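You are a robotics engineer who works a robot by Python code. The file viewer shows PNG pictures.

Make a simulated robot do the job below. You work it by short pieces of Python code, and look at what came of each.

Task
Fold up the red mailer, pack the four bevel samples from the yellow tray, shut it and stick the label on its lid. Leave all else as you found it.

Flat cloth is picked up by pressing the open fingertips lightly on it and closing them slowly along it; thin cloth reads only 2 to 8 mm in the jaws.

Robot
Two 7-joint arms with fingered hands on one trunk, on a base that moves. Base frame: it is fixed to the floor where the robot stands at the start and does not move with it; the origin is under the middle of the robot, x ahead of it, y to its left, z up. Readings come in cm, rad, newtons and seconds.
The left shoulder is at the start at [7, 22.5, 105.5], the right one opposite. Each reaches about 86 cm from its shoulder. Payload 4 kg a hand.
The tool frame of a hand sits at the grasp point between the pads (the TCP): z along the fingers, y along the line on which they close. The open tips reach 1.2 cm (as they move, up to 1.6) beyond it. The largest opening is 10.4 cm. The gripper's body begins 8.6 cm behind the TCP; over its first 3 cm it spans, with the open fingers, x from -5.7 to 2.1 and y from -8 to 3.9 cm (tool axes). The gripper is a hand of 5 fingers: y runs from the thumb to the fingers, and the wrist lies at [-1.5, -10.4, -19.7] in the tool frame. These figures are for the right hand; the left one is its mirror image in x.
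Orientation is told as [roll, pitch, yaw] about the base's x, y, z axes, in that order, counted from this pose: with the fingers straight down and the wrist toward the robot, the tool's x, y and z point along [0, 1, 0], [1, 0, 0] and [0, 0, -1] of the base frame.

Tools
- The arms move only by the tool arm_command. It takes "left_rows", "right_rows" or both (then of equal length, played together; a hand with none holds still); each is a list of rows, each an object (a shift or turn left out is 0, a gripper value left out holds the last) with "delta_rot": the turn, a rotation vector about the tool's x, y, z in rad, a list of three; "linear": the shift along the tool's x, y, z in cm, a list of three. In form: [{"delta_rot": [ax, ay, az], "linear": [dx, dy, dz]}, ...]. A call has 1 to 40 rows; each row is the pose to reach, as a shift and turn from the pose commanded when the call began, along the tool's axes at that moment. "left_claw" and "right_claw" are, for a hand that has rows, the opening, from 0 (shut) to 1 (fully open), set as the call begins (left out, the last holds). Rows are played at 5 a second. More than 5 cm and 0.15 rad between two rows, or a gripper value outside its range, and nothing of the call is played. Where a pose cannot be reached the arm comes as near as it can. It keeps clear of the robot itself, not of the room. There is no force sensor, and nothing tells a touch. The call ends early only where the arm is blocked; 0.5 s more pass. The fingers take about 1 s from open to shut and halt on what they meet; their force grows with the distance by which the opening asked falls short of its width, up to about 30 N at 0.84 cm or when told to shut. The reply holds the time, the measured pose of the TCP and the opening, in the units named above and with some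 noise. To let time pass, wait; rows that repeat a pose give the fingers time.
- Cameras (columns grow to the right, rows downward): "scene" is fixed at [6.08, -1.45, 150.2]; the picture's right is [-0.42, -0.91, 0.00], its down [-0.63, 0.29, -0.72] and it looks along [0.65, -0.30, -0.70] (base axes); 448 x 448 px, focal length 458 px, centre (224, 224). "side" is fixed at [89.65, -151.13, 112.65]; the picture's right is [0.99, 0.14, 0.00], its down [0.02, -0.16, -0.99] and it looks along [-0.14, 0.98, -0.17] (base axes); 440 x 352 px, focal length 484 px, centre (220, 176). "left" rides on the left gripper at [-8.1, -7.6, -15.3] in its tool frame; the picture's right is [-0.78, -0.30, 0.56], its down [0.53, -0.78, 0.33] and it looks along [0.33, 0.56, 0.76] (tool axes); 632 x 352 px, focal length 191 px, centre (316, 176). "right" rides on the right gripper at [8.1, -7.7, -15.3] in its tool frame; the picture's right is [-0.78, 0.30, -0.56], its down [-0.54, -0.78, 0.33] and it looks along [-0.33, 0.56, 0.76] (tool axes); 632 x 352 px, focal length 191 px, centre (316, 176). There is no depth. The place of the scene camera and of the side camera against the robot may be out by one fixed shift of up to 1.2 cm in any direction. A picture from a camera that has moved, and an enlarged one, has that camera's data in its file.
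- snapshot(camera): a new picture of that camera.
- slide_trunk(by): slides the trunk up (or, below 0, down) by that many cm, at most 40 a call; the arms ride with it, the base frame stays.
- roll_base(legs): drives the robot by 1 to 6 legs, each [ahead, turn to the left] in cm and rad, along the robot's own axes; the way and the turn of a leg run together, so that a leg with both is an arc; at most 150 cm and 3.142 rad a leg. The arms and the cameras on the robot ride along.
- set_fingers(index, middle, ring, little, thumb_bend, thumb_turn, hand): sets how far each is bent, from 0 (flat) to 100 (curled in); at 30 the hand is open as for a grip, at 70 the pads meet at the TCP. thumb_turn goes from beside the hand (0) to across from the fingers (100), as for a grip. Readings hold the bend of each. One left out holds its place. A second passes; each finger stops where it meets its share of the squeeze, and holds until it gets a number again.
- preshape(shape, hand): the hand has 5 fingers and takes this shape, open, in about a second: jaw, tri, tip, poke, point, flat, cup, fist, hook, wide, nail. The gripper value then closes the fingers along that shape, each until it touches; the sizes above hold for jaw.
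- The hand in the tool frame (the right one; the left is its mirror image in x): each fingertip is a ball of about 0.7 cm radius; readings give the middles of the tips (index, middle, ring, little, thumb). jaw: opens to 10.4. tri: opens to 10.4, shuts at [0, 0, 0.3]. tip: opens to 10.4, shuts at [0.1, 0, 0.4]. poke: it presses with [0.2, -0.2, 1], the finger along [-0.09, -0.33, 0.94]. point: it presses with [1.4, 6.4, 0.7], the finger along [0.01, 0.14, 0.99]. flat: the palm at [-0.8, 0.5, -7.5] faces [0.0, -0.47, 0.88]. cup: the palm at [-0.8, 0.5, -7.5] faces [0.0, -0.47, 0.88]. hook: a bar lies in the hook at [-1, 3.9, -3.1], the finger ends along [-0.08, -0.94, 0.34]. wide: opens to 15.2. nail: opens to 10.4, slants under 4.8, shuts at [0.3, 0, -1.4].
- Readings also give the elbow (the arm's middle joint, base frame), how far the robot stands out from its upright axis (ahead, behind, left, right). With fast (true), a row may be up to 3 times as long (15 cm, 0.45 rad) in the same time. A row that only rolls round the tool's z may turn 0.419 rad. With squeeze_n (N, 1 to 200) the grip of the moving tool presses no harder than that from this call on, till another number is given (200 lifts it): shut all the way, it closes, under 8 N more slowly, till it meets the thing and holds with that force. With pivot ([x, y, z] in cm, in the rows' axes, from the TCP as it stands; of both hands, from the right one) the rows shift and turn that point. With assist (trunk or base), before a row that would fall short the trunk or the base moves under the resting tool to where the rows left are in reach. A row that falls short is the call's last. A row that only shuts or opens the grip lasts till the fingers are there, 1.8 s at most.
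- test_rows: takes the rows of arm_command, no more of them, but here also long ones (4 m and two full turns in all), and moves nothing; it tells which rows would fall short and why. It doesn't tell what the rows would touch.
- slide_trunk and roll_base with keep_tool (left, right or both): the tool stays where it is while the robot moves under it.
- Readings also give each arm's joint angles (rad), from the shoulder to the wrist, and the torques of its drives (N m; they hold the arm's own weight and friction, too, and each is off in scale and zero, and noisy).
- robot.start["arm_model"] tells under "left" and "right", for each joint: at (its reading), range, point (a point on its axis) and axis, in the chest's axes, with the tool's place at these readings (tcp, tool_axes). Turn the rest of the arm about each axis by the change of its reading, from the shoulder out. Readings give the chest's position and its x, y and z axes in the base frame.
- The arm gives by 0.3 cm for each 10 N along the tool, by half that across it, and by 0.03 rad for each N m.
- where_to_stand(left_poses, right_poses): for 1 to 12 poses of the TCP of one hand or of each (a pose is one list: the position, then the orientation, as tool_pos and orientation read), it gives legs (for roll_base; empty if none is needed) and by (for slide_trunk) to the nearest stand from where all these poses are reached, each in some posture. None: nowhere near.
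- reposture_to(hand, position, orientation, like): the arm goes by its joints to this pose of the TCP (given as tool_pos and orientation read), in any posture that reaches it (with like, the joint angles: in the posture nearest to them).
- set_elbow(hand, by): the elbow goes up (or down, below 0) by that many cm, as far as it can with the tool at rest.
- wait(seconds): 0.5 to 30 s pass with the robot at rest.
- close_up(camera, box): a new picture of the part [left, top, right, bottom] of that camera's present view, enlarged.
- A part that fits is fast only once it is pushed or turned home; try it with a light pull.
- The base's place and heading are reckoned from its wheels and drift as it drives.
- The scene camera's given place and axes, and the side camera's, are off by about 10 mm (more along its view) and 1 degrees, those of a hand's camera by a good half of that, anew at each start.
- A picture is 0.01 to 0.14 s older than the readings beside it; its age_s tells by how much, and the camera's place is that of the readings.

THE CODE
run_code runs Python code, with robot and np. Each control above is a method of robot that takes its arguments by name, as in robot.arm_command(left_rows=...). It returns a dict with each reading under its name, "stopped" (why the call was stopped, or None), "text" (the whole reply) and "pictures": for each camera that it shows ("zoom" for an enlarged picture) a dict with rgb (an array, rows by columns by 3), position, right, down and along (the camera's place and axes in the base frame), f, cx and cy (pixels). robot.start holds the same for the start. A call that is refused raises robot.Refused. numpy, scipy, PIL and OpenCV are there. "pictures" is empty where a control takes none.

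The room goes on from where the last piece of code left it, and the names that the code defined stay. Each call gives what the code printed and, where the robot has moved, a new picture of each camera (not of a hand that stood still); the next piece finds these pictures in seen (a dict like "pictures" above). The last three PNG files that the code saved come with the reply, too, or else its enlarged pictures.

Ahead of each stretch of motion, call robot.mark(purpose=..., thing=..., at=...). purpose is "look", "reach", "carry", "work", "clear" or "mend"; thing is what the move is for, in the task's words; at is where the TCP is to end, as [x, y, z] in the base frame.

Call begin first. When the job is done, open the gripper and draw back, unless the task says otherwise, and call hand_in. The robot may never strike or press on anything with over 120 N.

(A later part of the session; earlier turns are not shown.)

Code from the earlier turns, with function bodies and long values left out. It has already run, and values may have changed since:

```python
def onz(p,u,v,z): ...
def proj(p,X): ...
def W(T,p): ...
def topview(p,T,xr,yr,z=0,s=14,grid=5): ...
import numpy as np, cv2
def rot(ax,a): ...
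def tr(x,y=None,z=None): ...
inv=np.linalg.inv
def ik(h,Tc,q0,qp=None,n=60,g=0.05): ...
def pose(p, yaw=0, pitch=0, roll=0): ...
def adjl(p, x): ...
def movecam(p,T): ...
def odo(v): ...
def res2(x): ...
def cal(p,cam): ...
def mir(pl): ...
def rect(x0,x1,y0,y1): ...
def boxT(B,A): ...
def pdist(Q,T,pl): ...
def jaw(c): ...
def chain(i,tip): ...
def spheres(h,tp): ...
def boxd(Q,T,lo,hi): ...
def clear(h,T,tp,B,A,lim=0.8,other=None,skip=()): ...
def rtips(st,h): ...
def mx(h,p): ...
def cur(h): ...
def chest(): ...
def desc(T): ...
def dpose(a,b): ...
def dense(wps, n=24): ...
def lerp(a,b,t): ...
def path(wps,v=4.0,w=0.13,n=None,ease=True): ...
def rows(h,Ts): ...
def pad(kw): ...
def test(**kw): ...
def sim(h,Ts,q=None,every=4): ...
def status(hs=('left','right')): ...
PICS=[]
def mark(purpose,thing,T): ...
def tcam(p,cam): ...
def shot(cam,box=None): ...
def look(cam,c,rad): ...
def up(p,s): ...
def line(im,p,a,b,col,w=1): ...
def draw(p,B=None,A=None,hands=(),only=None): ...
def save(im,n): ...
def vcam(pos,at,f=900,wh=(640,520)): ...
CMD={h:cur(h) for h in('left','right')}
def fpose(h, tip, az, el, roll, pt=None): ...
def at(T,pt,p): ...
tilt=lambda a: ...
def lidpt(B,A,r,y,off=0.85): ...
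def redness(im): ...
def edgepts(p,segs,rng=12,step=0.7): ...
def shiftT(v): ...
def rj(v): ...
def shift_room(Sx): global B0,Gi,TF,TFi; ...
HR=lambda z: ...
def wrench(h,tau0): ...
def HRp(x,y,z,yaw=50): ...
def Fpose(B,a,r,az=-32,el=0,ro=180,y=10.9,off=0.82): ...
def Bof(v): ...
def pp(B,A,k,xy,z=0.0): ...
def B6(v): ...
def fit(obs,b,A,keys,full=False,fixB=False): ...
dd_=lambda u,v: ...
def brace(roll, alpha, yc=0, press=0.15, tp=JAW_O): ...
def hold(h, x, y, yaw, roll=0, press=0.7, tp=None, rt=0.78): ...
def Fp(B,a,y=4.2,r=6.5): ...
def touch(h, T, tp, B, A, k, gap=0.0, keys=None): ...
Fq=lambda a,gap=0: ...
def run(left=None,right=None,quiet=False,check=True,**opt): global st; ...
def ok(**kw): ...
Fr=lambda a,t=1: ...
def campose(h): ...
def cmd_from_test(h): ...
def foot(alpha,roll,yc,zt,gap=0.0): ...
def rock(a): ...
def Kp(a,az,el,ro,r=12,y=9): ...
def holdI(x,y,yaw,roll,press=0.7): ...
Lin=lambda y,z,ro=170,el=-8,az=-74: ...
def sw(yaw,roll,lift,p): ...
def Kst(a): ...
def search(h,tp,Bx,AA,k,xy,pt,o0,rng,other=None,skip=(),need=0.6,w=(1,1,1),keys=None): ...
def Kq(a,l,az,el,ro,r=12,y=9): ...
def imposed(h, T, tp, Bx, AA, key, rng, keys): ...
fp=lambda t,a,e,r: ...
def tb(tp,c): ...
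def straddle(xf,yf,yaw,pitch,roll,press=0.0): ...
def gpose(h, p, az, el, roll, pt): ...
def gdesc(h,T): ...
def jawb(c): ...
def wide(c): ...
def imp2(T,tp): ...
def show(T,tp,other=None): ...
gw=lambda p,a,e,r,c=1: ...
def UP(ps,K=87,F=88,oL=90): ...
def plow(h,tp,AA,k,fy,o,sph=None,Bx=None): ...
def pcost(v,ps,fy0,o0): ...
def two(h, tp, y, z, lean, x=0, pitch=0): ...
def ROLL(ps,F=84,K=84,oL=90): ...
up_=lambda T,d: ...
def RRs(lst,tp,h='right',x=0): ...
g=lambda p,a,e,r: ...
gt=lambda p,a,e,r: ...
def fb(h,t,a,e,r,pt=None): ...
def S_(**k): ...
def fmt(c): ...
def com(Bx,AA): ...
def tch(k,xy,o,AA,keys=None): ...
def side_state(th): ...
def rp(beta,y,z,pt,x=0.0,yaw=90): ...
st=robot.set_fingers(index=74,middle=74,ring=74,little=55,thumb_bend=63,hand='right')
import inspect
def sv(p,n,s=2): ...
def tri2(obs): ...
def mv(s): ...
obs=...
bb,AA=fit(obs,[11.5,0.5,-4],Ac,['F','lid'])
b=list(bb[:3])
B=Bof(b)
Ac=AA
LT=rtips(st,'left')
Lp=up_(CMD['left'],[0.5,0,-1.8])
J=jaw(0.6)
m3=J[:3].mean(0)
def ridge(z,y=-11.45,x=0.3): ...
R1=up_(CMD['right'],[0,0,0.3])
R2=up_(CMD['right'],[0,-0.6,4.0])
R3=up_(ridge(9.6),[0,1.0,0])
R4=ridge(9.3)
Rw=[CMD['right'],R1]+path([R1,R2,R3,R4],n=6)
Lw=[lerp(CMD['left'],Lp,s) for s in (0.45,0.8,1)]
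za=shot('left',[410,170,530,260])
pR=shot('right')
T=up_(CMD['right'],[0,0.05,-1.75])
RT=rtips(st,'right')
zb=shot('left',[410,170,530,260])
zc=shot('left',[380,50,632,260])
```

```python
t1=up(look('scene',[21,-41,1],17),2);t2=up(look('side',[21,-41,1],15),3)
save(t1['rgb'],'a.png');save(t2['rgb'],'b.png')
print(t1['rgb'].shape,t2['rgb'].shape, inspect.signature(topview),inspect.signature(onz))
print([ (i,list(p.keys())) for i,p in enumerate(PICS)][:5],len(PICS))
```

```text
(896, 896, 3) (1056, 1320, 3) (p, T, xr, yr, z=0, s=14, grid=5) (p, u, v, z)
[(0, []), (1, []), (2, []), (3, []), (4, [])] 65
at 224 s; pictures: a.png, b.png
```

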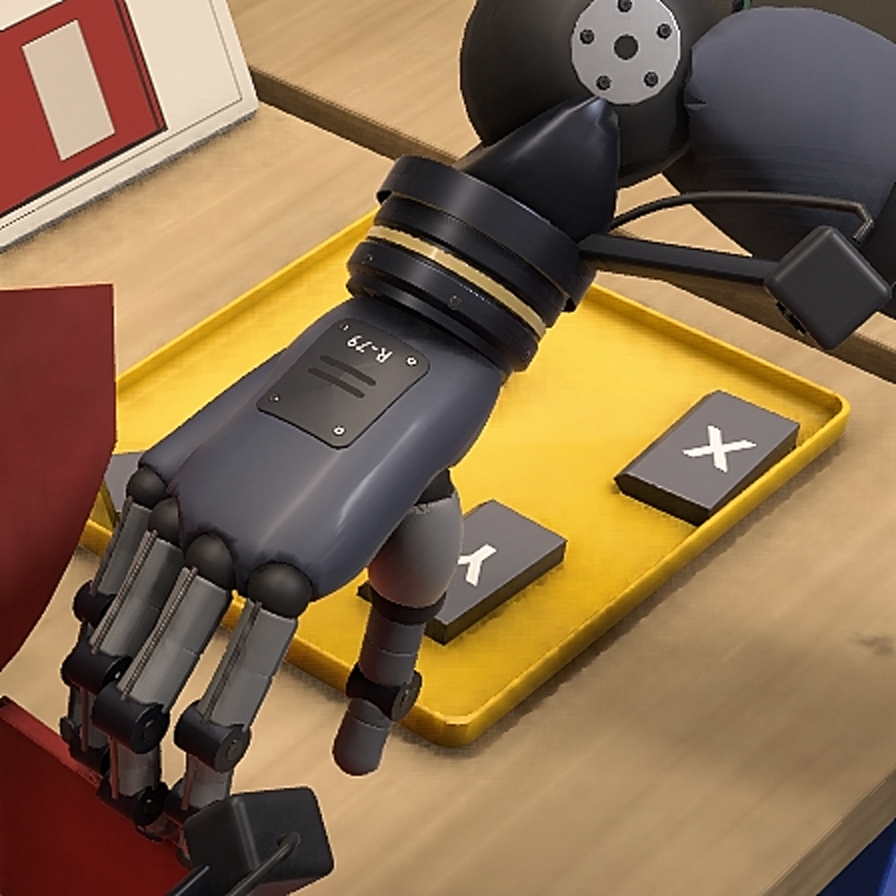

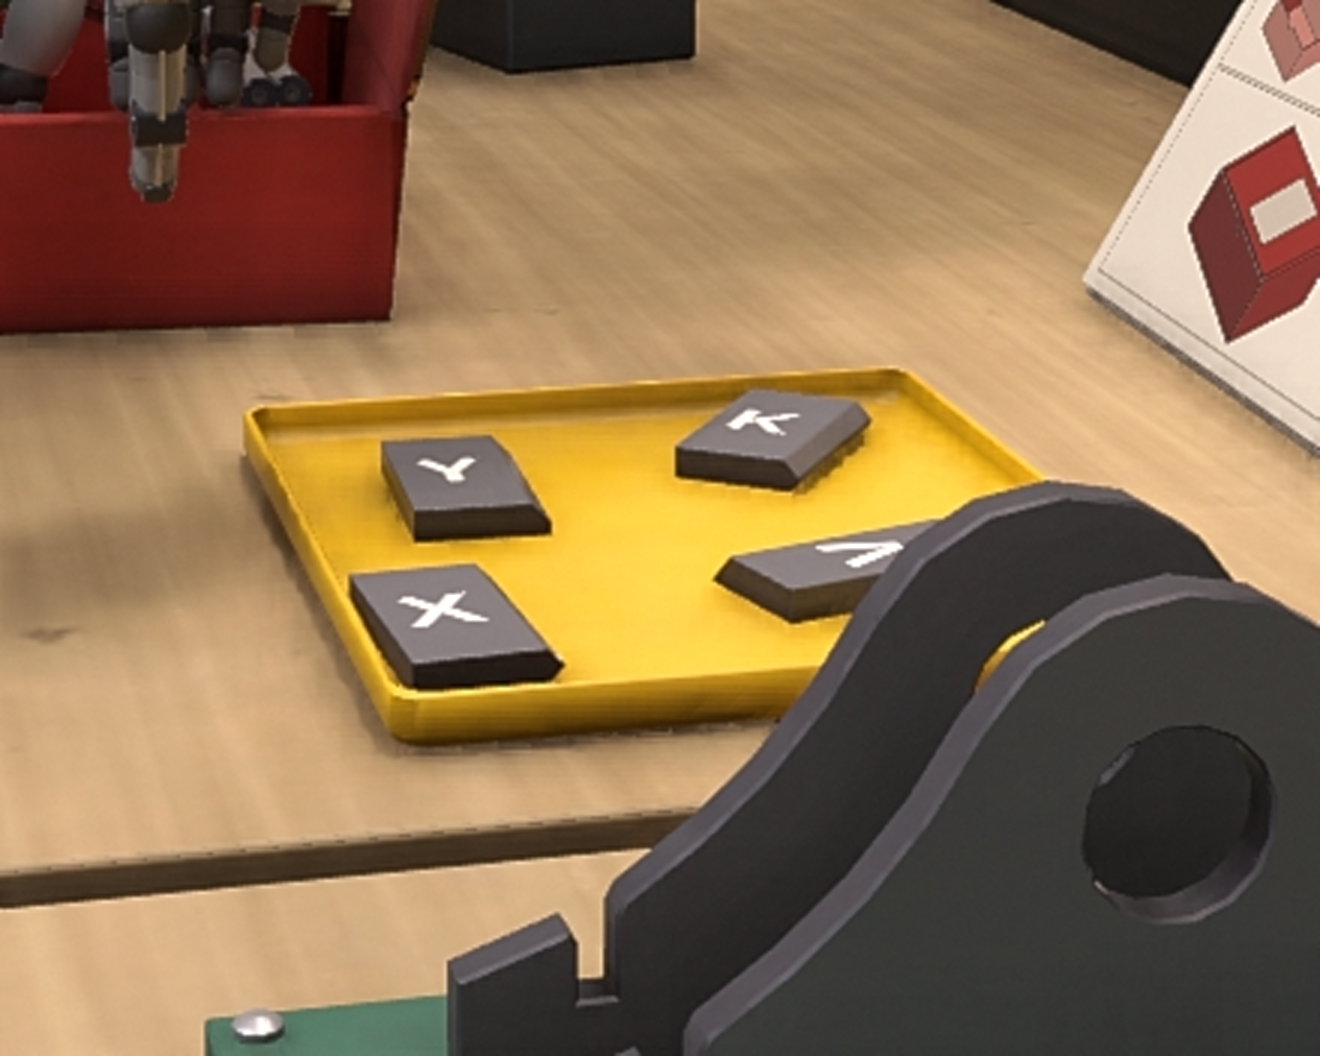

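```python
prs={'X':[((710,511),(349,574)),((797,422),(413,663)),((719,390),(549,650)),((632,478),(476,563))],
'Y':[((445,623),(382,440)),((566,540),(414,511)),((494,500),(537,502))],
'tray':[((455,722),(250,410)),((848,404),(400,699))]}
for k,v in prs.items():
    for a_,b_ in v:
        X,r=tri2([(t1,np.array(a_)),(t2,np.array(b_))]);print(k,X.round(2),r)
for k,v in {'K':[(755,390),(852,401),(785,458),(676,447)],'V':[(732,557),(792,590),(935,520)],'Y':[(382,440),(491,435),(537,502),(414,511)]}.items():
    print(k,[onz(t2,u,w,1.5).round(2).tolist() for u,w in v])
print([onz(t2,u,w,0.3).round(2).tolist() for u,w in [(676,476),(795,490),(415,540),(551,533),(792,622)]])
for n in ('MC','MC1','M1','M2','S0','S3','pS'):
    v=globals()[n];print(n,type(v),list(v.keys()) if isinstance(v,dict) else np.shape(v))
```

```text
X [ 11.46 -44.     1.33] [[-0.03, -0.04], [-0.04, 0.03]]
X [ 11.91 -50.95   1.36] [[0.03, 0.04], [0.04, -0.03]]
X [ 15.35 -50.85   1.33] [[-0.03, -0.03], [-0.03, 0.03]]
X [ 14.86 -43.91   1.28] [[-0.11, -0.14], [-0.14, 0.1]]
Y [ 14.69 -31.99   1.38] [[0.01, 0.01], [0.01, -0.01]]
Y [ 14.3  -38.92   1.33] [[0.01, 0.01], [0.01, -0.0]]
Y [ 17.74 -39.17   1.36] [[-0.07, -0.1], [-0.09, 0.07]]
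tray [ 11.28 -27.86   1.4 ] [[0.04, 0.04], [0.05, -0.03]]
tray [ 11.11 -53.32   1.36] [[0.02, 0.03], [0.03, -0.02]]
K [[27.3, -29.55, 1.5], [29.94, -31.44, 1.5], [26.01, -36.85, 1.5], [23.13, -35.05, 1.5]]
V [[21.84, -45.31, 1.5], [22.62, -48.25, 1.5], [28.35, -43.46, 1.5]]
Y [[14.6, -32.4, 1.5], [17.95, -32.61, 1.5], [17.78, -39.41, 1.5], [14.18, -39.45, 1.5]]
[[23.4, -34.17, 0.3], [26.52, -36.31, 0.3], [14.41, -38.45, 0.3], [18.37, -38.69, 0.3], [22.9, -47.42, 0.3]]
MC <class 'dict'> ['scene', 'side']
MC1 <class 'dict'> ['scene', 'side', 'left', 'right']
M1 <class 'dict'> ['scene', 'side', 'left', 'right']
M2 <class 'dict'> ['right', 'left']
S0 <class 'dict'> ['position', 'right', 'down', 'along', 'f', 'cx', 'cy', 'age_s', 'rgb']
S3 <class 'dict'> ['position', 'right', 'down', 'along', 'f', 'cx', 'cy', 'age_s', 'rgb']
pS <class 'dict'> ['position', 'right', 'down', 'along', 'f', 'cx', 'cy', 'age_s', 'rgb']
at 224 s; pictures: none, as the robot has not moved
```

```python
A0=dict(Ac,sR=88,iR=92)
SMP={'Y':(16.35,-35.56,86.8),'X':(13.55,-47.35,93.7)}
def gp(k,z): x,y,a=SMP[k];return pose([x,y,z],a,0,0)@tr([0.15,0,0])
Ra=up_(CMD['right'],[0,0,2.4]);Rw=path([CMD['right'],Ra,pose([10.8,-25,10],85,5,2),gp('Y',7.0)])
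LT=rtips(st,'left')
La=up_(CMD['left'],[0,0,3.5]);Lb=up_(CMD['left'],[-1.5,2.5,11.0]);Lc=gpose('left',[-3,24,17],-50,-45,-35,np.zeros(3))
print(desc(Lc),gdesc('left',CMD['left']) if 1 else 0)
Lw=path([CMD['left'],La,Lb,Lc])
print(len(Rw),len(Lw))
kw=pad({'left':Lw,'right':Rw})
for Tl,Tr in zip(kw['left'],kw['right']):
    print(desc(Tl)[0],fmt(clear('left',Tl,LT,B,A0,1.5)),'|',desc(Tr)[0],fmt(clear('right',Tr,J,B,A0,1.5,other=('left',Tl,LT))))
sim('left',Lw);sim('right',Rw)
```

```text
([11.04, 24.08, 17.0], [8.3, 23.9, -39.3]) [-77.  -71.7 -10.6]
8 10
[11.25, -0.06, 2.92] {'base': ('thumb2', 1.3), 'F': ('thumb1', 1.29)} | [9.57, -15.2, 9.13] {'oR': ('middle2', 0.8), 'sR': ('middle2', 0.65), 'iR': ('middle2', 0.65)}
[11.1, 0.12, 6.25] {'F': ('thumb1', 1.44)} | [9.82, -17.74, 9.9] {}
[10.36, 1.26, 9.92] {} | [10.24, -21.4, 9.98] {}
[9.99, 3.74, 12.85] {} | [10.81, -25.05, 10.0] {}
[10.03, 7.26, 14.59] {} | [11.92, -28.53, 9.62] {}
[10.14, 11.02, 15.7] {} | [13.54, -31.71, 8.69] {}
[10.32, 14.89, 16.41] {} | [15.17, -34.18, 7.67] {}
[10.58, 18.79, 16.82] {} | [16.2, -35.55, 7.0] {}
[10.85, 22.12, 16.98] {} | [16.2, -35.55, 7.0] {}
[11.04, 24.08, 17.0] {} | [16.2, -35.55, 7.0] {}
0 [ 0.63  0.4  -0.97  1.96  0.3  -1.33  1.14] 0.0 elb [-14.  34.  11.] wr [ 0.  8. 21.]
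4 [ 0.71  0.58 -0.73  2.23  0.57 -1.5   1.11] 0.0 elb [-14.  40.  15.] wr [-2. 16. 31.]
8 [ 0.1   1.1  -0.2   2.27  0.73 -0.67  1.09] 0.0 elb [-30.  51.  20.] wr [-6. 33. 27.]
9 [-0.02  1.15 -0.12  2.24  0.74 -0.54  1.09] 0.0 elb [-32.  52.  22.] wr [-6. 35. 26.]
0 [ 0.7   0.75 -0.59  1.73  1.64 -1.41 -0.78] 0.0 elb [-14. -44.  17.] wr [ 11. -29.  27.]
4 [ 0.73  0.91 -0.51  1.54  1.72 -1.56 -1.08] 0.0 elb [-16. -48.  21.] wr [ 13. -40.  29.]
7 [ 0.85  0.86 -0.56  1.2   1.64 -1.64 -1.35] 0.0 elb [-14. -47.  22.] wr [ 17. -46.  27.]
at 224 s; pictures: none, as the robot has not moved
```

```python
print([np.round(j['range'],2).tolist() for j in robot.start['arm_model']['right']['joints']] if 'joints' in robot.start['arm_model']['right'] else robot.start['arm_model']['right'].keys())
SMP['K']=(26.9,-32.8,54);SMP['V']=(25.3,-44.5,40)
for k in 'YXKV':
    P_=path([CMD['right'],pose([10.8,-25,10],85,5,2),gp(k,7.0),gp(k,1.55)]);print(k);sim('right',P_,every=100)
    print(robot.test_rows(right_rows=rows('right',P_))['text'].split('\n')[0])
```

```text
dict_keys(['at', 'range', 'point', 'axis', 'slides', 'tcp', 'tool_axes'])
Y
0 [ 0.67  0.78 -0.58  1.72  1.65 -1.41 -0.83] 0.0 elb [-15. -45.  18.] wr [ 11. -30.  26.]
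8 [ 0.78  0.83 -0.58  1.13  1.61 -1.57 -1.44] 0.0 elb [-14. -46.  20.] wr [ 17. -46.  21.]
every row is in reach
X
0 [ 0.68  0.77 -0.58  1.71  1.64 -1.41 -0.84] 0.0 elb [-15. -45.  18.] wr [ 11. -30.  26.]
11 [ 0.88  0.89 -0.59  0.78  1.61 -1.76 -1.87] 0.0 elb [-14. -47.  23.] wr [ 16. -58.  21.]
every row is in reach
K
0 [ 0.67  0.77 -0.58  1.71  1.65 -1.41 -0.84] 0.0 elb [-15. -45.  17.] wr [ 11. -30.  26.]
10 [ 0.92  0.65 -0.61  0.94  1.39 -1.25 -0.98] 0.0 elb [ -9. -41.  20.] wr [ 22. -42.  21.]
every row is in reach
V
0 [ 0.67  0.78 -0.58  1.71  1.65 -1.41 -0.84] 0.0 elb [-15. -45.  18.] wr [ 11. -30.  26.]
12 [ 0.87  0.8  -0.53  0.86  1.42 -1.2  -0.97] 0.0 elb [-12. -45.  22.] wr [ 18. -52.  21.]
every row is in reach
at 224 s; pictures: scene, side
```

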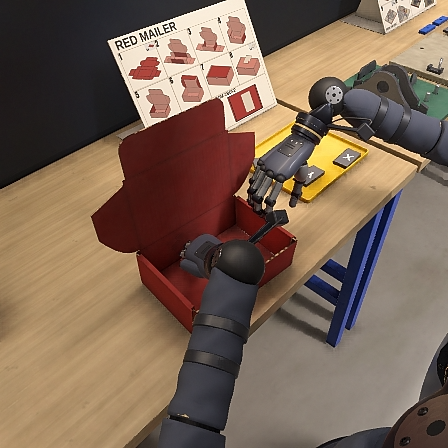

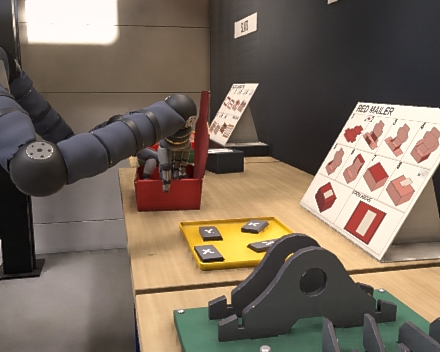

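```python
mark('reach','bevel sample Y',gp('Y',1.55))
run(left=Lw,right=Rw,right_claw=0.9)
st=robot.preshape(shape='tri',hand='right')
RT=rtips(st,'right');print(RT.round(2),st['right_bend'])
pR=shot('right');t1=up(look('scene',[21,-41,1],17),2)
def dsm(p,ks=None):
    im=np.ascontiguousarray(p['rgb']).astype('uint8').copy()
    for k in ks or SMP:
        x,y,a=SMP[k];T=tr([x,y,0])@rot('z',a)
        for z,(w0,w1) in((1.35,(-1.55,1.9)),(0.2,(-2.2,1.9))):
            P=W(T,[[-3.48,w0,z],[3.48,w0,z],[3.48,w1,z],[-3.48,w1,z]]);cv2.polylines(im,[np.round(np.array([proj(p,q) for q in P])*16).astype('int32')],True,(0,255,255) if z>1 else(255,0,255),1,cv2.LINE_AA,4)
    return im
save(dsm(up(pR,2)),'a.png');save(dsm(t1),'b.png')
```

```text
t 227.0
left ([10.73, 24.26, 17.03], [8.6, 25.0, -39.6]) err [-0.31  0.18  0.03] [-0.1 -1.1  0.2] open 8.22 [38.0, 38.0, 38.0, 38.0, 39.0, 98.0] 
   q [-0.072, 1.178, -0.093, 2.255, 0.684, -0.483, 1.152] tau [6.3, 10.53, 5.67, 2.81, -0.3, 1.03, -0.05] elb [-33.  53.  23.] 
   tips [[15.16, 24.24, 19.22], [15.49, 25.69, 18.18], [15.51, 27.16, 17.49], [15.23, 29.29, 17.7], [6.42, 23.42, 14.68]]
right ([16.23, -35.47, 7.12], [86.8, 0.3, -0.2]) err [0.03 0.08 0.12] [ 0.3 -0.2 -0. ] open 9.28 [34.0, 34.0, 34.0, 34.0, 34.0, 98.0] 
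   q [0.838, 0.864, -0.546, 1.218, 1.635, -1.648, -1.347] tau [14.84, 8.41, 5.9, 4.57, 1.06, 0.1, -0.01] elb [-14. -47.  22.] 
   tips [[15.86, -30.0, 6.77], [17.62, -30.13, 6.76], [19.2, -30.14, 7.07], [20.83, -30.38, 8.8], [16.05, -40.95, 6.67]]
[[ 0.89  5.85  0.32]
 [-0.89  5.93  0.39]
 [-2.49 -0.79 -4.98]
 [-3.72 -0.96 -5.71]
 [ 0.02 -5.85  0.16]] [31.0, 30.0, 92.0, 93.0, 33.0, 98.0]
at 228 s; pictures: scene, right, left, side, a.png, b.png
```

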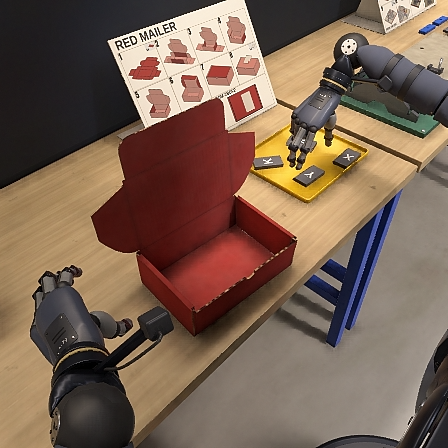

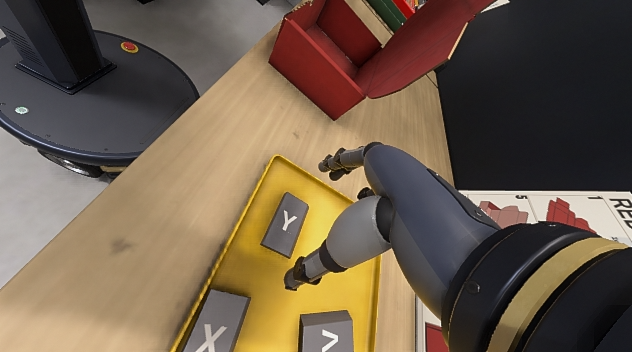

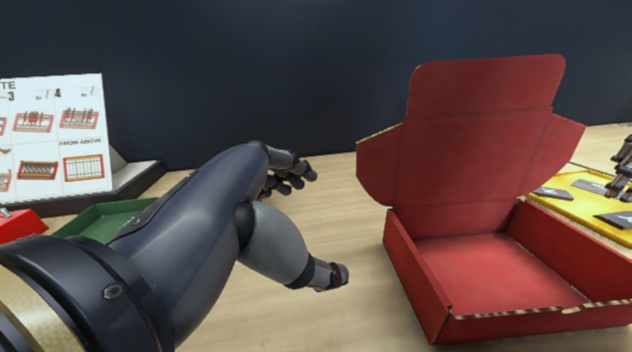

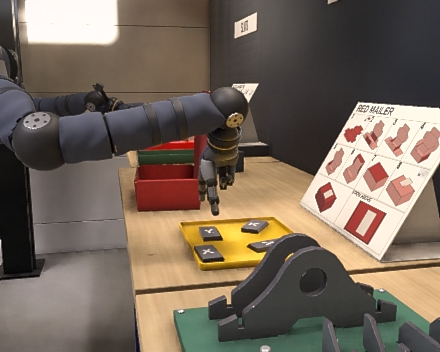

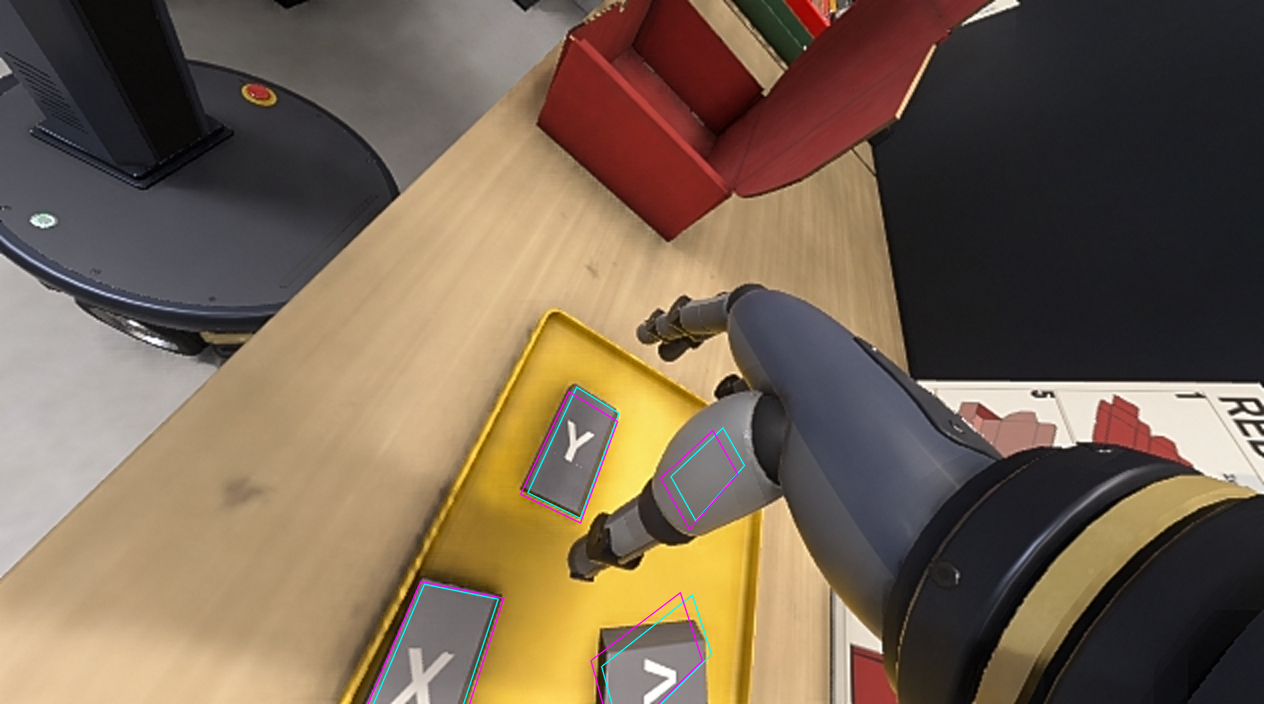

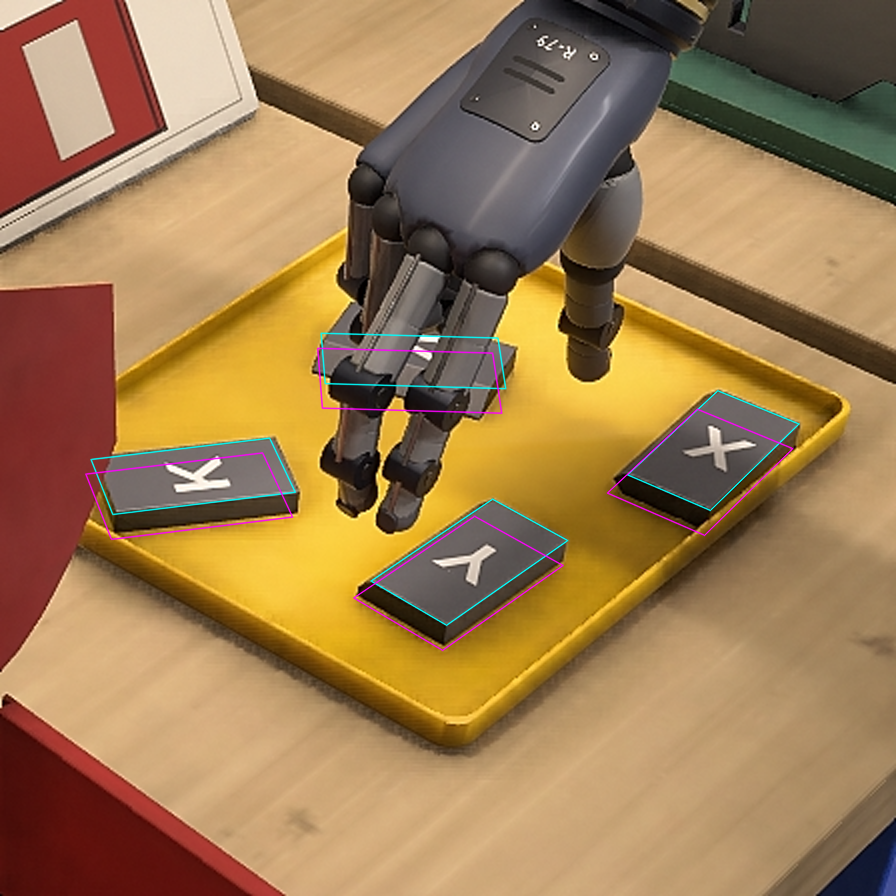

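```python
tauE=np.array(st['right_joint torques']);qE=np.array(st['right_joint angles'])
G=gp('Y',1.38)
mark('reach','bevel sample Y',G)
run(right=path([CMD['right'],G],n=4),right_claw=0.87)
run(right=[G],right_claw=0.0,squeeze_n=14)
print(W(cur('right'),rtips(st,'right')).round(2),st['right_opening'])
t1=up(look('scene',[16,-36,2],9),2);save(t1['rgb'],'a.png')
```

```text
t 229.2
right ([16.1, -35.63, 1.53], [86.9, 0.3, -0.2]) err [-0.1  -0.08  0.15] [ 0.3 -0.2  0.1] open 9.14 [34.0, 35.0, 95.0, 96.0, 36.0, 98.0] 
   q [0.764, 0.826, -0.555, 1.147, 1.604, -1.571, -1.443] tau [14.47, 8.89, 5.42, 4.57, 0.93, 0.13, 0.01] elb [-14. -46.  20.] 
   tips [[15.44, -30.29, 1.02], [17.3, -30.53, 1.14], [18.51, -36.55, 7.07], [19.76, -36.72, 7.59], [15.79, -40.91, 1.23]]
t 230.7
right ([16.09, -35.62, 1.54], [86.9, 0.3, -0.2]) err [-0.11 -0.07  0.16] [ 0.3 -0.2  0.1] open 6.56 [45.0, 45.0, 96.0, 97.0, 44.0, 99.0] 
   q [0.763, 0.826, -0.555, 1.147, 1.604, -1.571, -1.443] tau [15.03, 8.99, 5.35, 3.99, 0.84, -0.02, -0.07] elb [-14. -46.  20.] 
   tips [[15.42, -31.73, 1.16], [17.22, -31.69, 1.26], [18.54, -36.5, 7.3], [19.59, -36.6, 7.83], [15.82, -39.68, 1.3]]
[[ 15.42 -31.73   1.16]
 [ 17.22 -31.69   1.26]
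 [ 18.54 -36.5    7.3 ]
 [ 19.59 -36.6    7.83]
 [ 15.82 -39.68   1.3 ]] 6.56
at 231 s; pictures: scene, right, side, a.png
```

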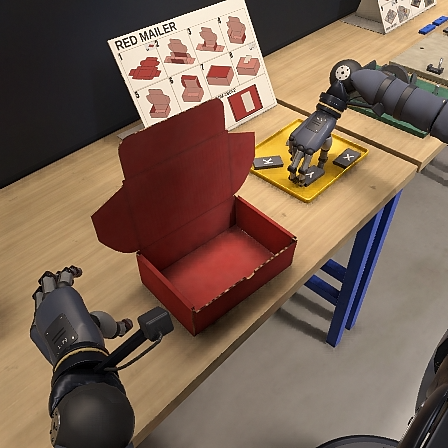

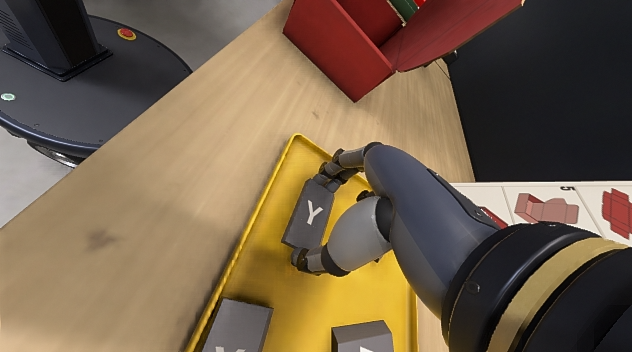

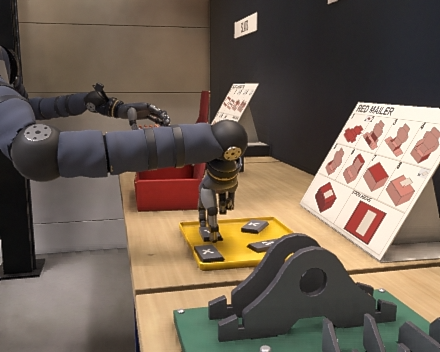

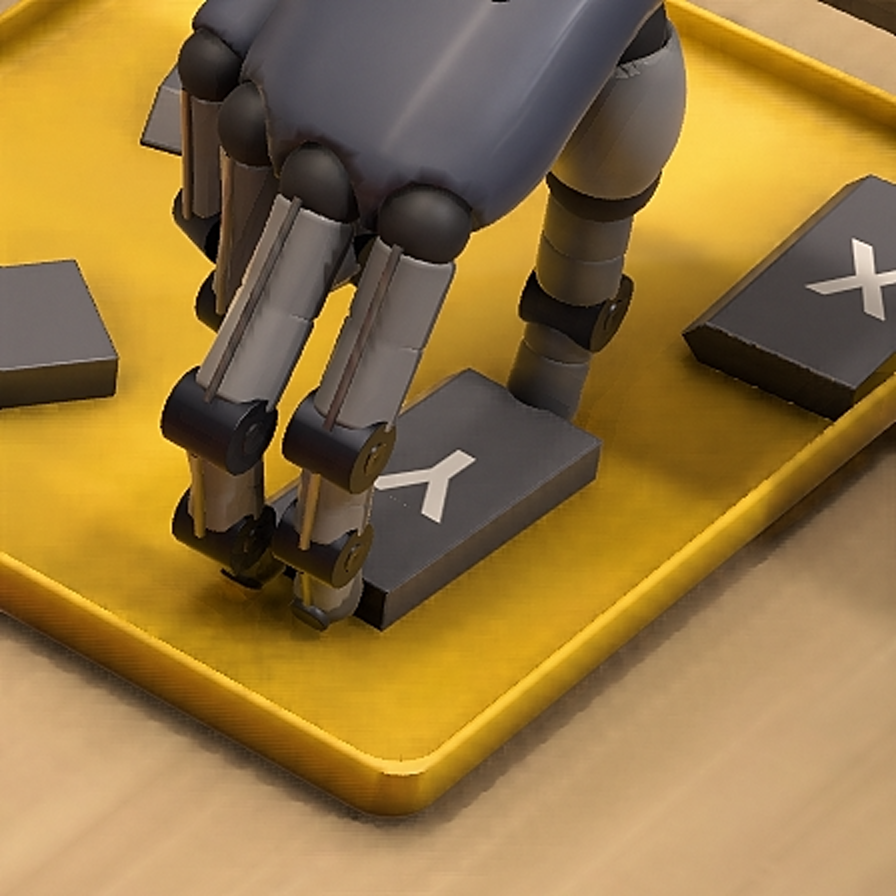

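```python
RT=rtips(st,'right');RTo=RT.copy();RTo[:2,1]+=0.6;RTo[4,1]-=0.6
for y in (8.0,7.6,-5.0,-5.6,-6.2):
  for x in (0,):
    T=B@pose([x,y,1.35],0,0,0);print(y,fmt(clear('right',T,RTo,B,A0,1.8)),fmt(clear('right',up_(T,[0,0,3]),RTo,B,A0,1.8)))
for yaw in (20,40):
    T=B@pose([0,-6.4,1.35],yaw,0,0);print(yaw,fmt(clear('right',T,RTo,B,A0,1.8)))
zs=up(look('scene',[12,0,10],22),2);pL=shot('left')
save(draw(zs,B,A0),'a.png');save(draw(up(shot('left',[330,40,632,352]),2),B,A0),'b.png')
```

```text
8.0 {'base': ('index2', 0.04), 'K': ('middle0', 1.06), 'eKL': ('index0', 1.74), 'sL': ('index0', 1.38), 'iL': ('index0', 1.38), 'table': ('index2', 0.24)} {'K': ('middle0', 1.36), 'lid': ('middle0', 1.35), 'sL': ('index0', 1.53), 'iL': ('index0', 1.53)}
7.6 {'base': ('index2', 0.04), 'K': ('middle0', 1.06), 'sL': ('index0', 1.78), 'iL': ('index0', 1.78), 'table': ('index2', 0.24)} {'K': ('middle0', 1.36), 'lid': ('middle0', 1.35)}
-5.0 {'base': ('index2', 0.04), 'K': ('middle0', 1.06), 'eKR': ('little0', 1.66), 'oR': ('palm', 1.48), 'sR': ('little0', 1.05), 'iR': ('little0', 1.05), 'table': ('index2', 0.24)} {'K': ('middle0', 1.36), 'lid': ('middle0', 1.35)}
-5.6 {'base': ('index2', 0.04), 'K': ('middle0', 1.06), 'eKR': ('little0', 1.1), 'oR': ('little0', 1.01), 'sR': ('little0', 0.47), 'iR': ('little0', 0.47), 'table': ('index2', 0.24)} {'K': ('middle0', 1.36), 'lid': ('middle0', 1.35), 'sR': ('little0', 1.34), 'iR': ('little0', 1.34)}
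-6.2 {'base': ('index2', 0.04), 'K': ('middle0', 1.06), 'eFR': ('little2', 1.44), 'eKR': ('little0', 0.53), 'oR': ('little0', 0.43), 'sR': ('little0', -0.08), 'iR': ('little0', -0.08), 'table': ('index2', 0.24)} {'K': ('middle0', 1.36), 'lid': ('middle0', 1.35), 'eKR': ('little0', 1.77), 'oR': ('little0', 1.3), 'sR': ('little0', 0.8), 'iR': ('little0', 0.8)}
20 {'base': ('index2', 0.04), 'K': ('middle0', 1.1), 'eFR': ('little1', 1.61), 'eKR': ('little0', 0.96), 'oR': ('palm', 1.0), 'sR': ('little0', 0.54), 'iR': ('little0', 0.54), 'table': ('index2', 0.24)}
40 {'base': ('index2', 0.04), 'eFR': ('thumb1', 1.31), 'eKR': ('little2', 1.48), 'oR': ('thumb1', 1.51), 'sR': ('little2', 1.07), 'iR': ('thumb1', 0.96), 'table': ('index2', 0.24)}
at 231 s; pictures: a.png, b.png
```

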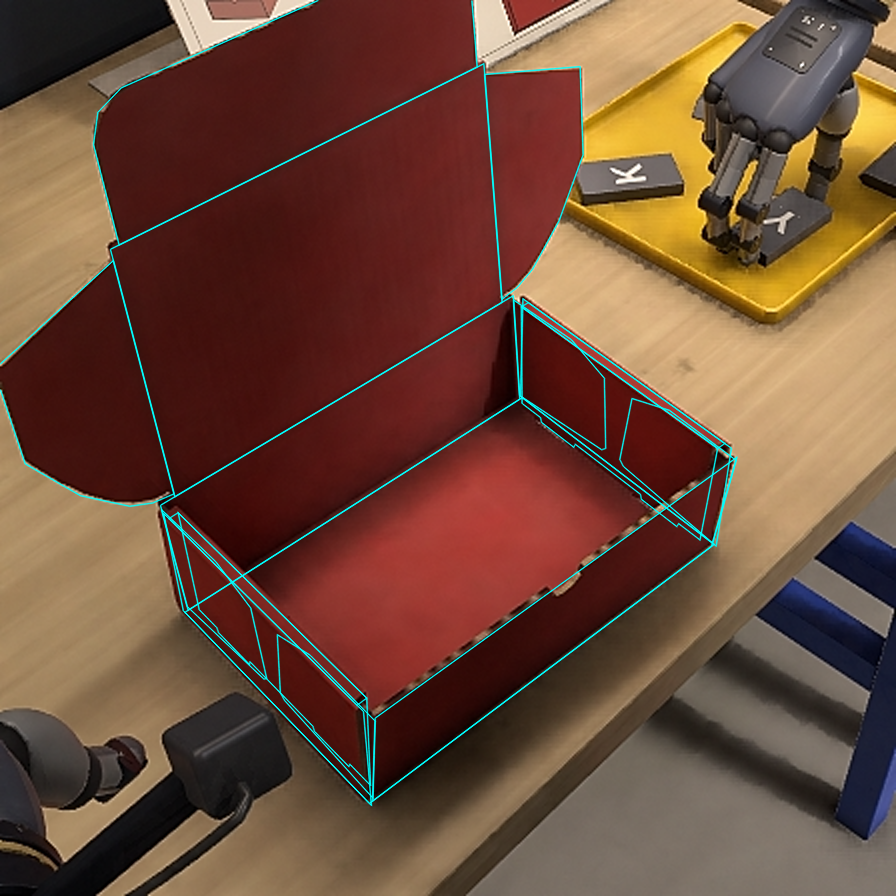

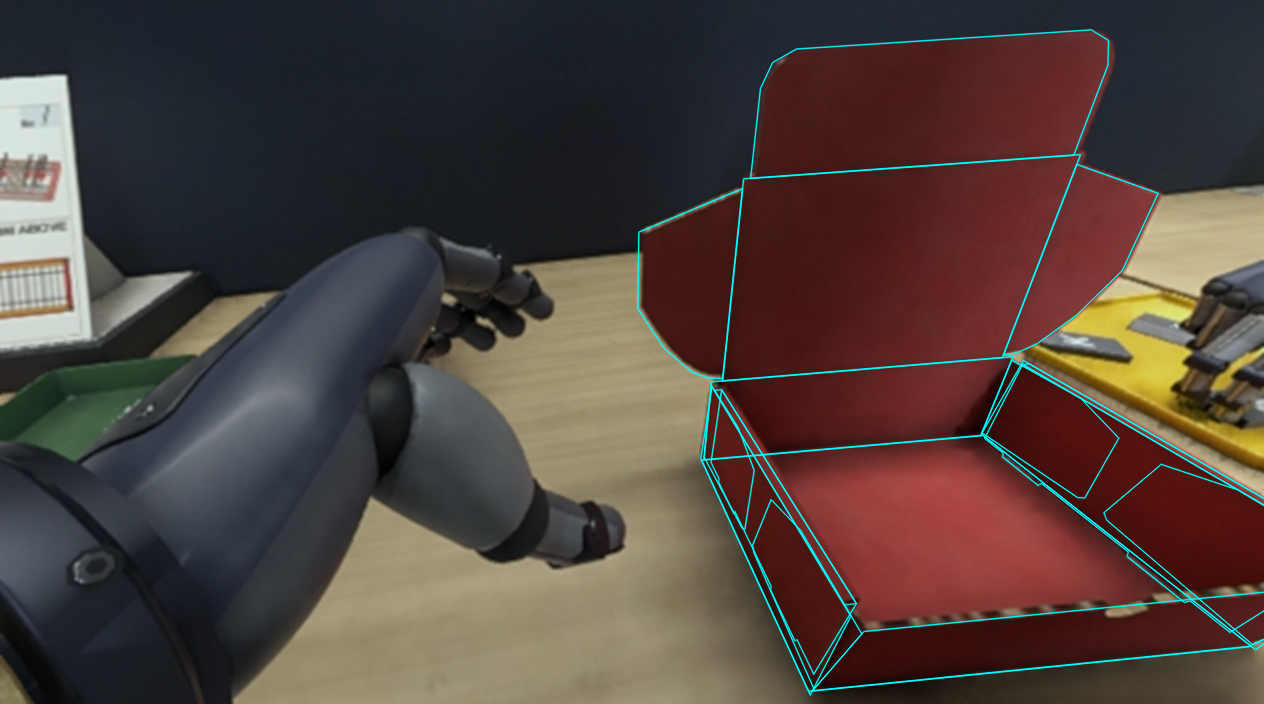

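```python
def plc(y,z,yaw=0): return B@pose([-0.3,y,z],yaw,0,0)
def carry(G,y):
    g=G[:3,3];a=desc(G)[1][0]
    wp=[G,tr([0,0,2.5])@G,pose([g[0]*0.45+10*0.55,g[1]*0.55-21*0.45,9.5],a*0.8,0,0),pose([9.8,-13,12.0],a*0.45,0,0)]
    if y>0: wp+=[plc(y-3.0,11.5,4)@tr([0,-0.6,0])]
    wp+=[plc(y,8.5),plc(y,4.5),plc(y,1.27)]
    return path(wp)
def chk(P_,tp,lim=1.2,**k):
    for T in P_:
        c=clear('right',T,tp,B,A0,lim,other=('left',cur('left'),rtips(st,'left')),**k)
        if c:print(desc(T),fmt(c))
P_=carry(CMD['right'],8.2);print(len(P_));chk(P_,RT);sim('right',P_,every=6)
print([desc(T) for T in P_])
```

```text
18
([16.2, -35.55, 3.28], [86.8, -0.0, 0.0]) {'tray': ('index2', 0.57)}
([12.26, 8.1, 1.27], [-5.3, -0.0, 0.0]) {'base': ('index2', -0.04), 'sL': ('index0', 1.17), 'iL': ('index0', 1.17), 'table': ('index2', 0.16)}
0 [ 0.79  0.83 -0.55  1.16  1.61 -1.6  -1.41] 0.0 elb [-14. -46.  21.] wr [ 17. -46.  23.]
6 [ 0.69  0.88 -0.58  2.04  1.2  -1.34 -0.03] 0.0 elb [-16. -47.  20.] wr [  5. -27.  31.]
12 [ 0.89  0.23 -0.97  1.97  0.38 -1.85  0.99] 0.0 elb [ -6. -28.  16.] wr [ 1. -2. 31.]
17 [ 0.8   0.02 -1.15  1.6   0.13 -1.71  1.25] 0.0 elb [ -8. -21.  13.] wr [ 2.  8. 21.]
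[([16.2, -35.55, 3.28], [86.8, -0.0, 0.0]), ([15.56, -34.52, 6.12], [83.9, -0.0, 0.0]), ([14.1, -31.97, 8.14], [76.9, -0.0, 0.0]), ([12.84, -29.17, 9.45], [69.8, -0.0, 0.0]), ([11.87, -25.8, 10.38], [62.8, -0.0, 0.0]), ([10.99, -22.19, 11.11], [56.0, -0.0, 0.0]), ([10.29, -18.5, 11.65], [49.3, -0.0, 0.0]), ([9.86, -14.75, 11.96], [42.4, -0.0, 0.0]), ([9.82, -11.21, 12.0], [35.4, -0.0, 0.0]), ([9.93, -8.09, 11.98], [28.3, -0.0, 0.0]), ([10.12, -5.16, 11.94], [21.3, -0.0, 0.0]), ([10.39, -2.28, 11.87], [14.2, -0.0, 0.0]), ([10.74, 0.74, 11.76], [7.1, -0.0, 0.0]), ([11.24, 4.22, 11.57], [0.2, -0.0, 0.0]), ([12.02, 7.41, 9.98], [-4.5, -0.0, 0.0]), ([12.26, 8.1, 6.39], [-5.3, -0.0, 0.0]), ([12.26, 8.1, 3.17], [-5.3, -0.0, 0.0]), ([12.26, 8.1, 1.27], [-5.3, -0.0, 0.0])]
at 231 s; pictures: none, as the robot has not moved
```

```python
mark('carry','bevel sample Y into the red mailer',P_[-1])
run(right=P_)
tauA=np.array(st['right_joint torques'])
zs=up(look('scene',[12,0,6],18),2);save(draw(zs,B,A0),'a.png')
t1=up(look('scene',[21,-41,1],17),2);save(dsm(t1,'XKV'),'b.png')
```

```text
t 234.8
right ([12.33, 8.06, 1.46], [-5.2, 0.5, 0.3]) err [ 0.07 -0.04  0.19] [ 0.2 -0.5  0.2] open 6.5 [45.0, 45.0, 100.0, 100.0, 45.0, 99.0] 
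   q [0.922, 0.066, -1.29, 1.607, 0.26, -1.681, 1.384] tau [14.66, -2.09, 5.07, 4.78, -0.35, 0.03, -0.04] elb [ -5. -23.  16.] 
   tips [[16.24, 8.59, 1.1], [16.09, 6.8, 1.09], [11.58, 5.63, 7.91], [11.45, 4.39, 8.57], [8.28, 8.48, 1.2]]
at 235 s; pictures: scene, right, side, a.png, b.png
```

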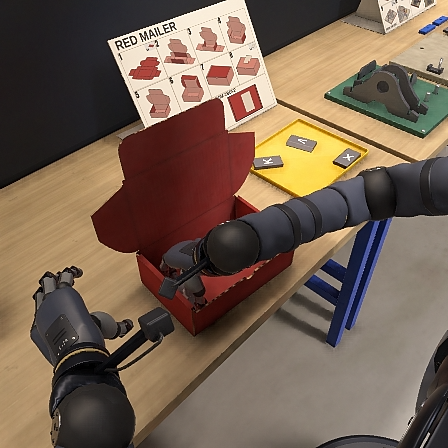

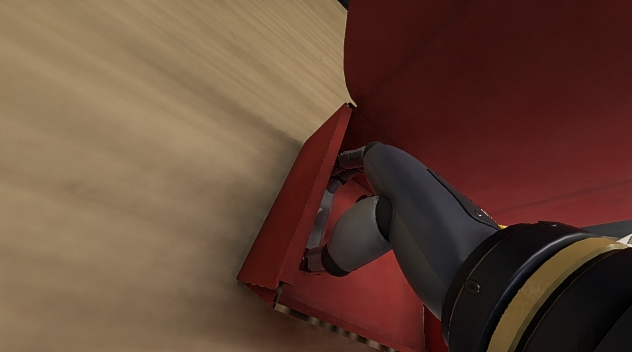

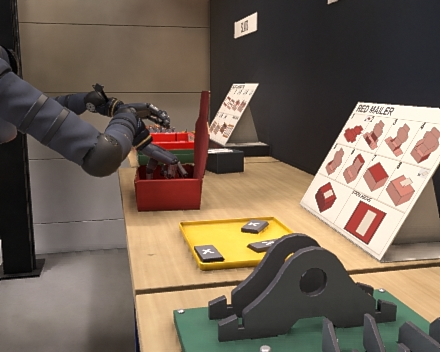

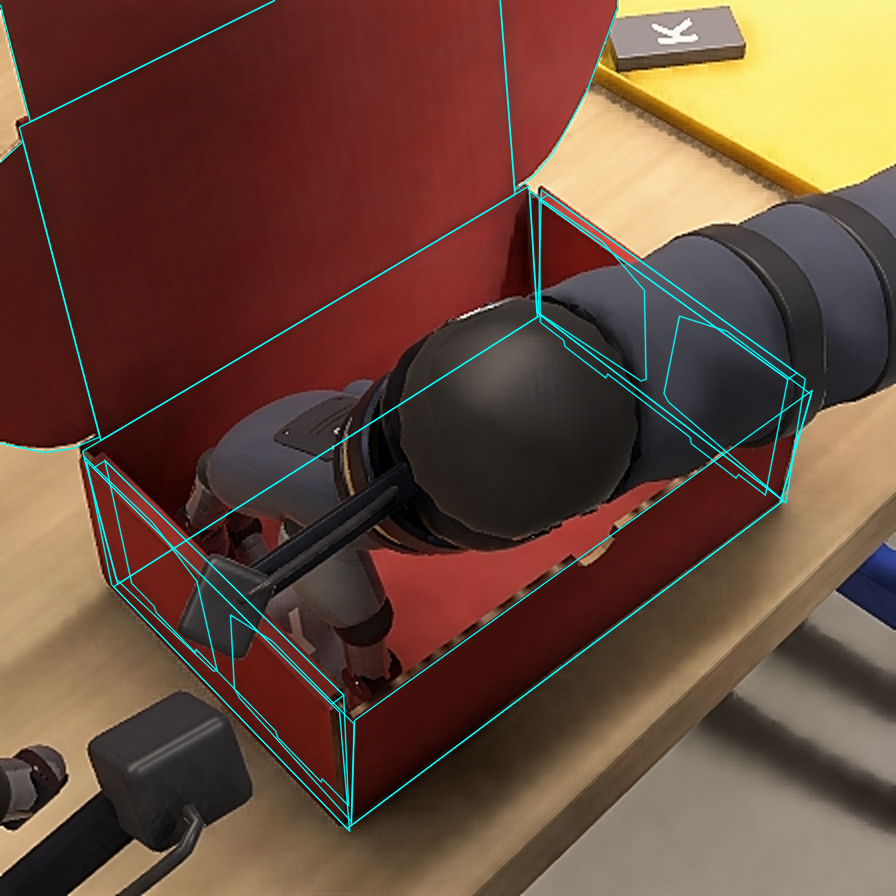

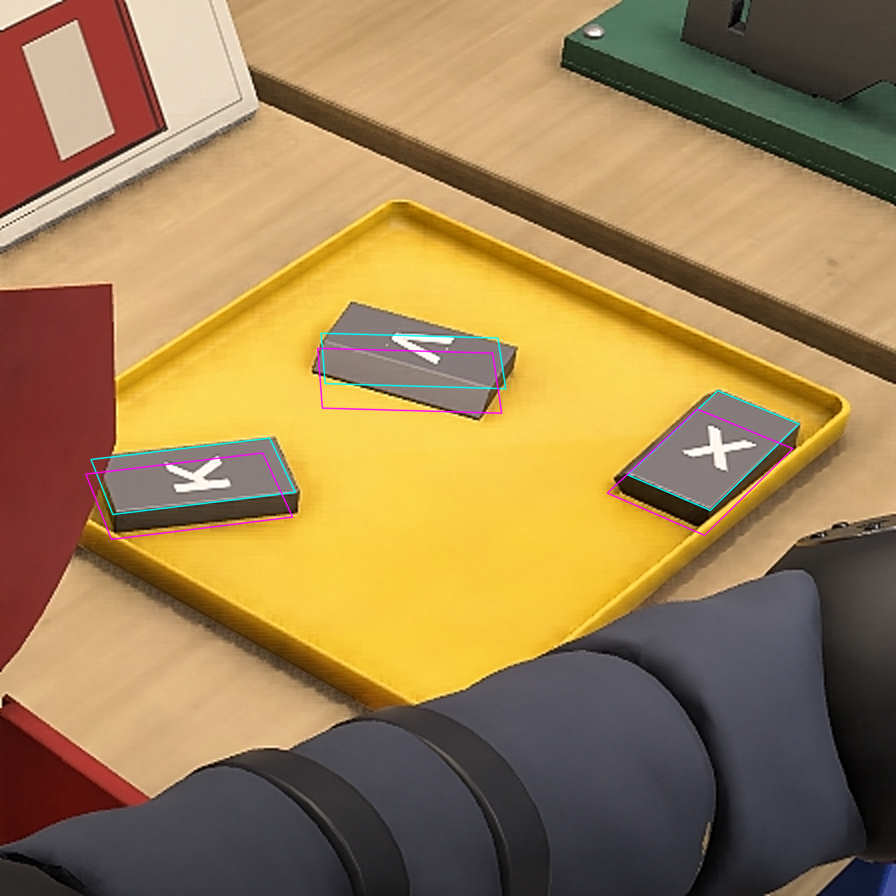

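```python
print('V',[onz(t1,u,w,1.35).round(2).tolist() for u,w in [(352,302),(517,347),(497,389),(323,341)]],[onz(t1,u,w,0.35).round(2).tolist() for u,w in [(313,371),(480,419)]])
print('K',[onz(t1,u,w,1.35).round(2).tolist() for u,w in [(113,513),(298,491),(276,437)]])
tk=up(look('scene',[28,-31,1],6),2);save(tk['rgb'],'a.png')
tx=up(look('scene',[13,-50,1],6),2);save(tx['rgb'],'b.png')
```

```text
V [[29.37, -46.04, 1.35], [22.69, -47.91, 1.35], [21.62, -45.02, 1.35], [28.54, -43.06, 1.35]] [[28.4, -42.37, 0.35], [21.67, -44.19, 0.35]]
K [[27.43, -28.93, 1.35], [23.26, -34.62, 1.35], [25.95, -36.74, 1.35]]
at 235 s; pictures: a.png, b.png
```

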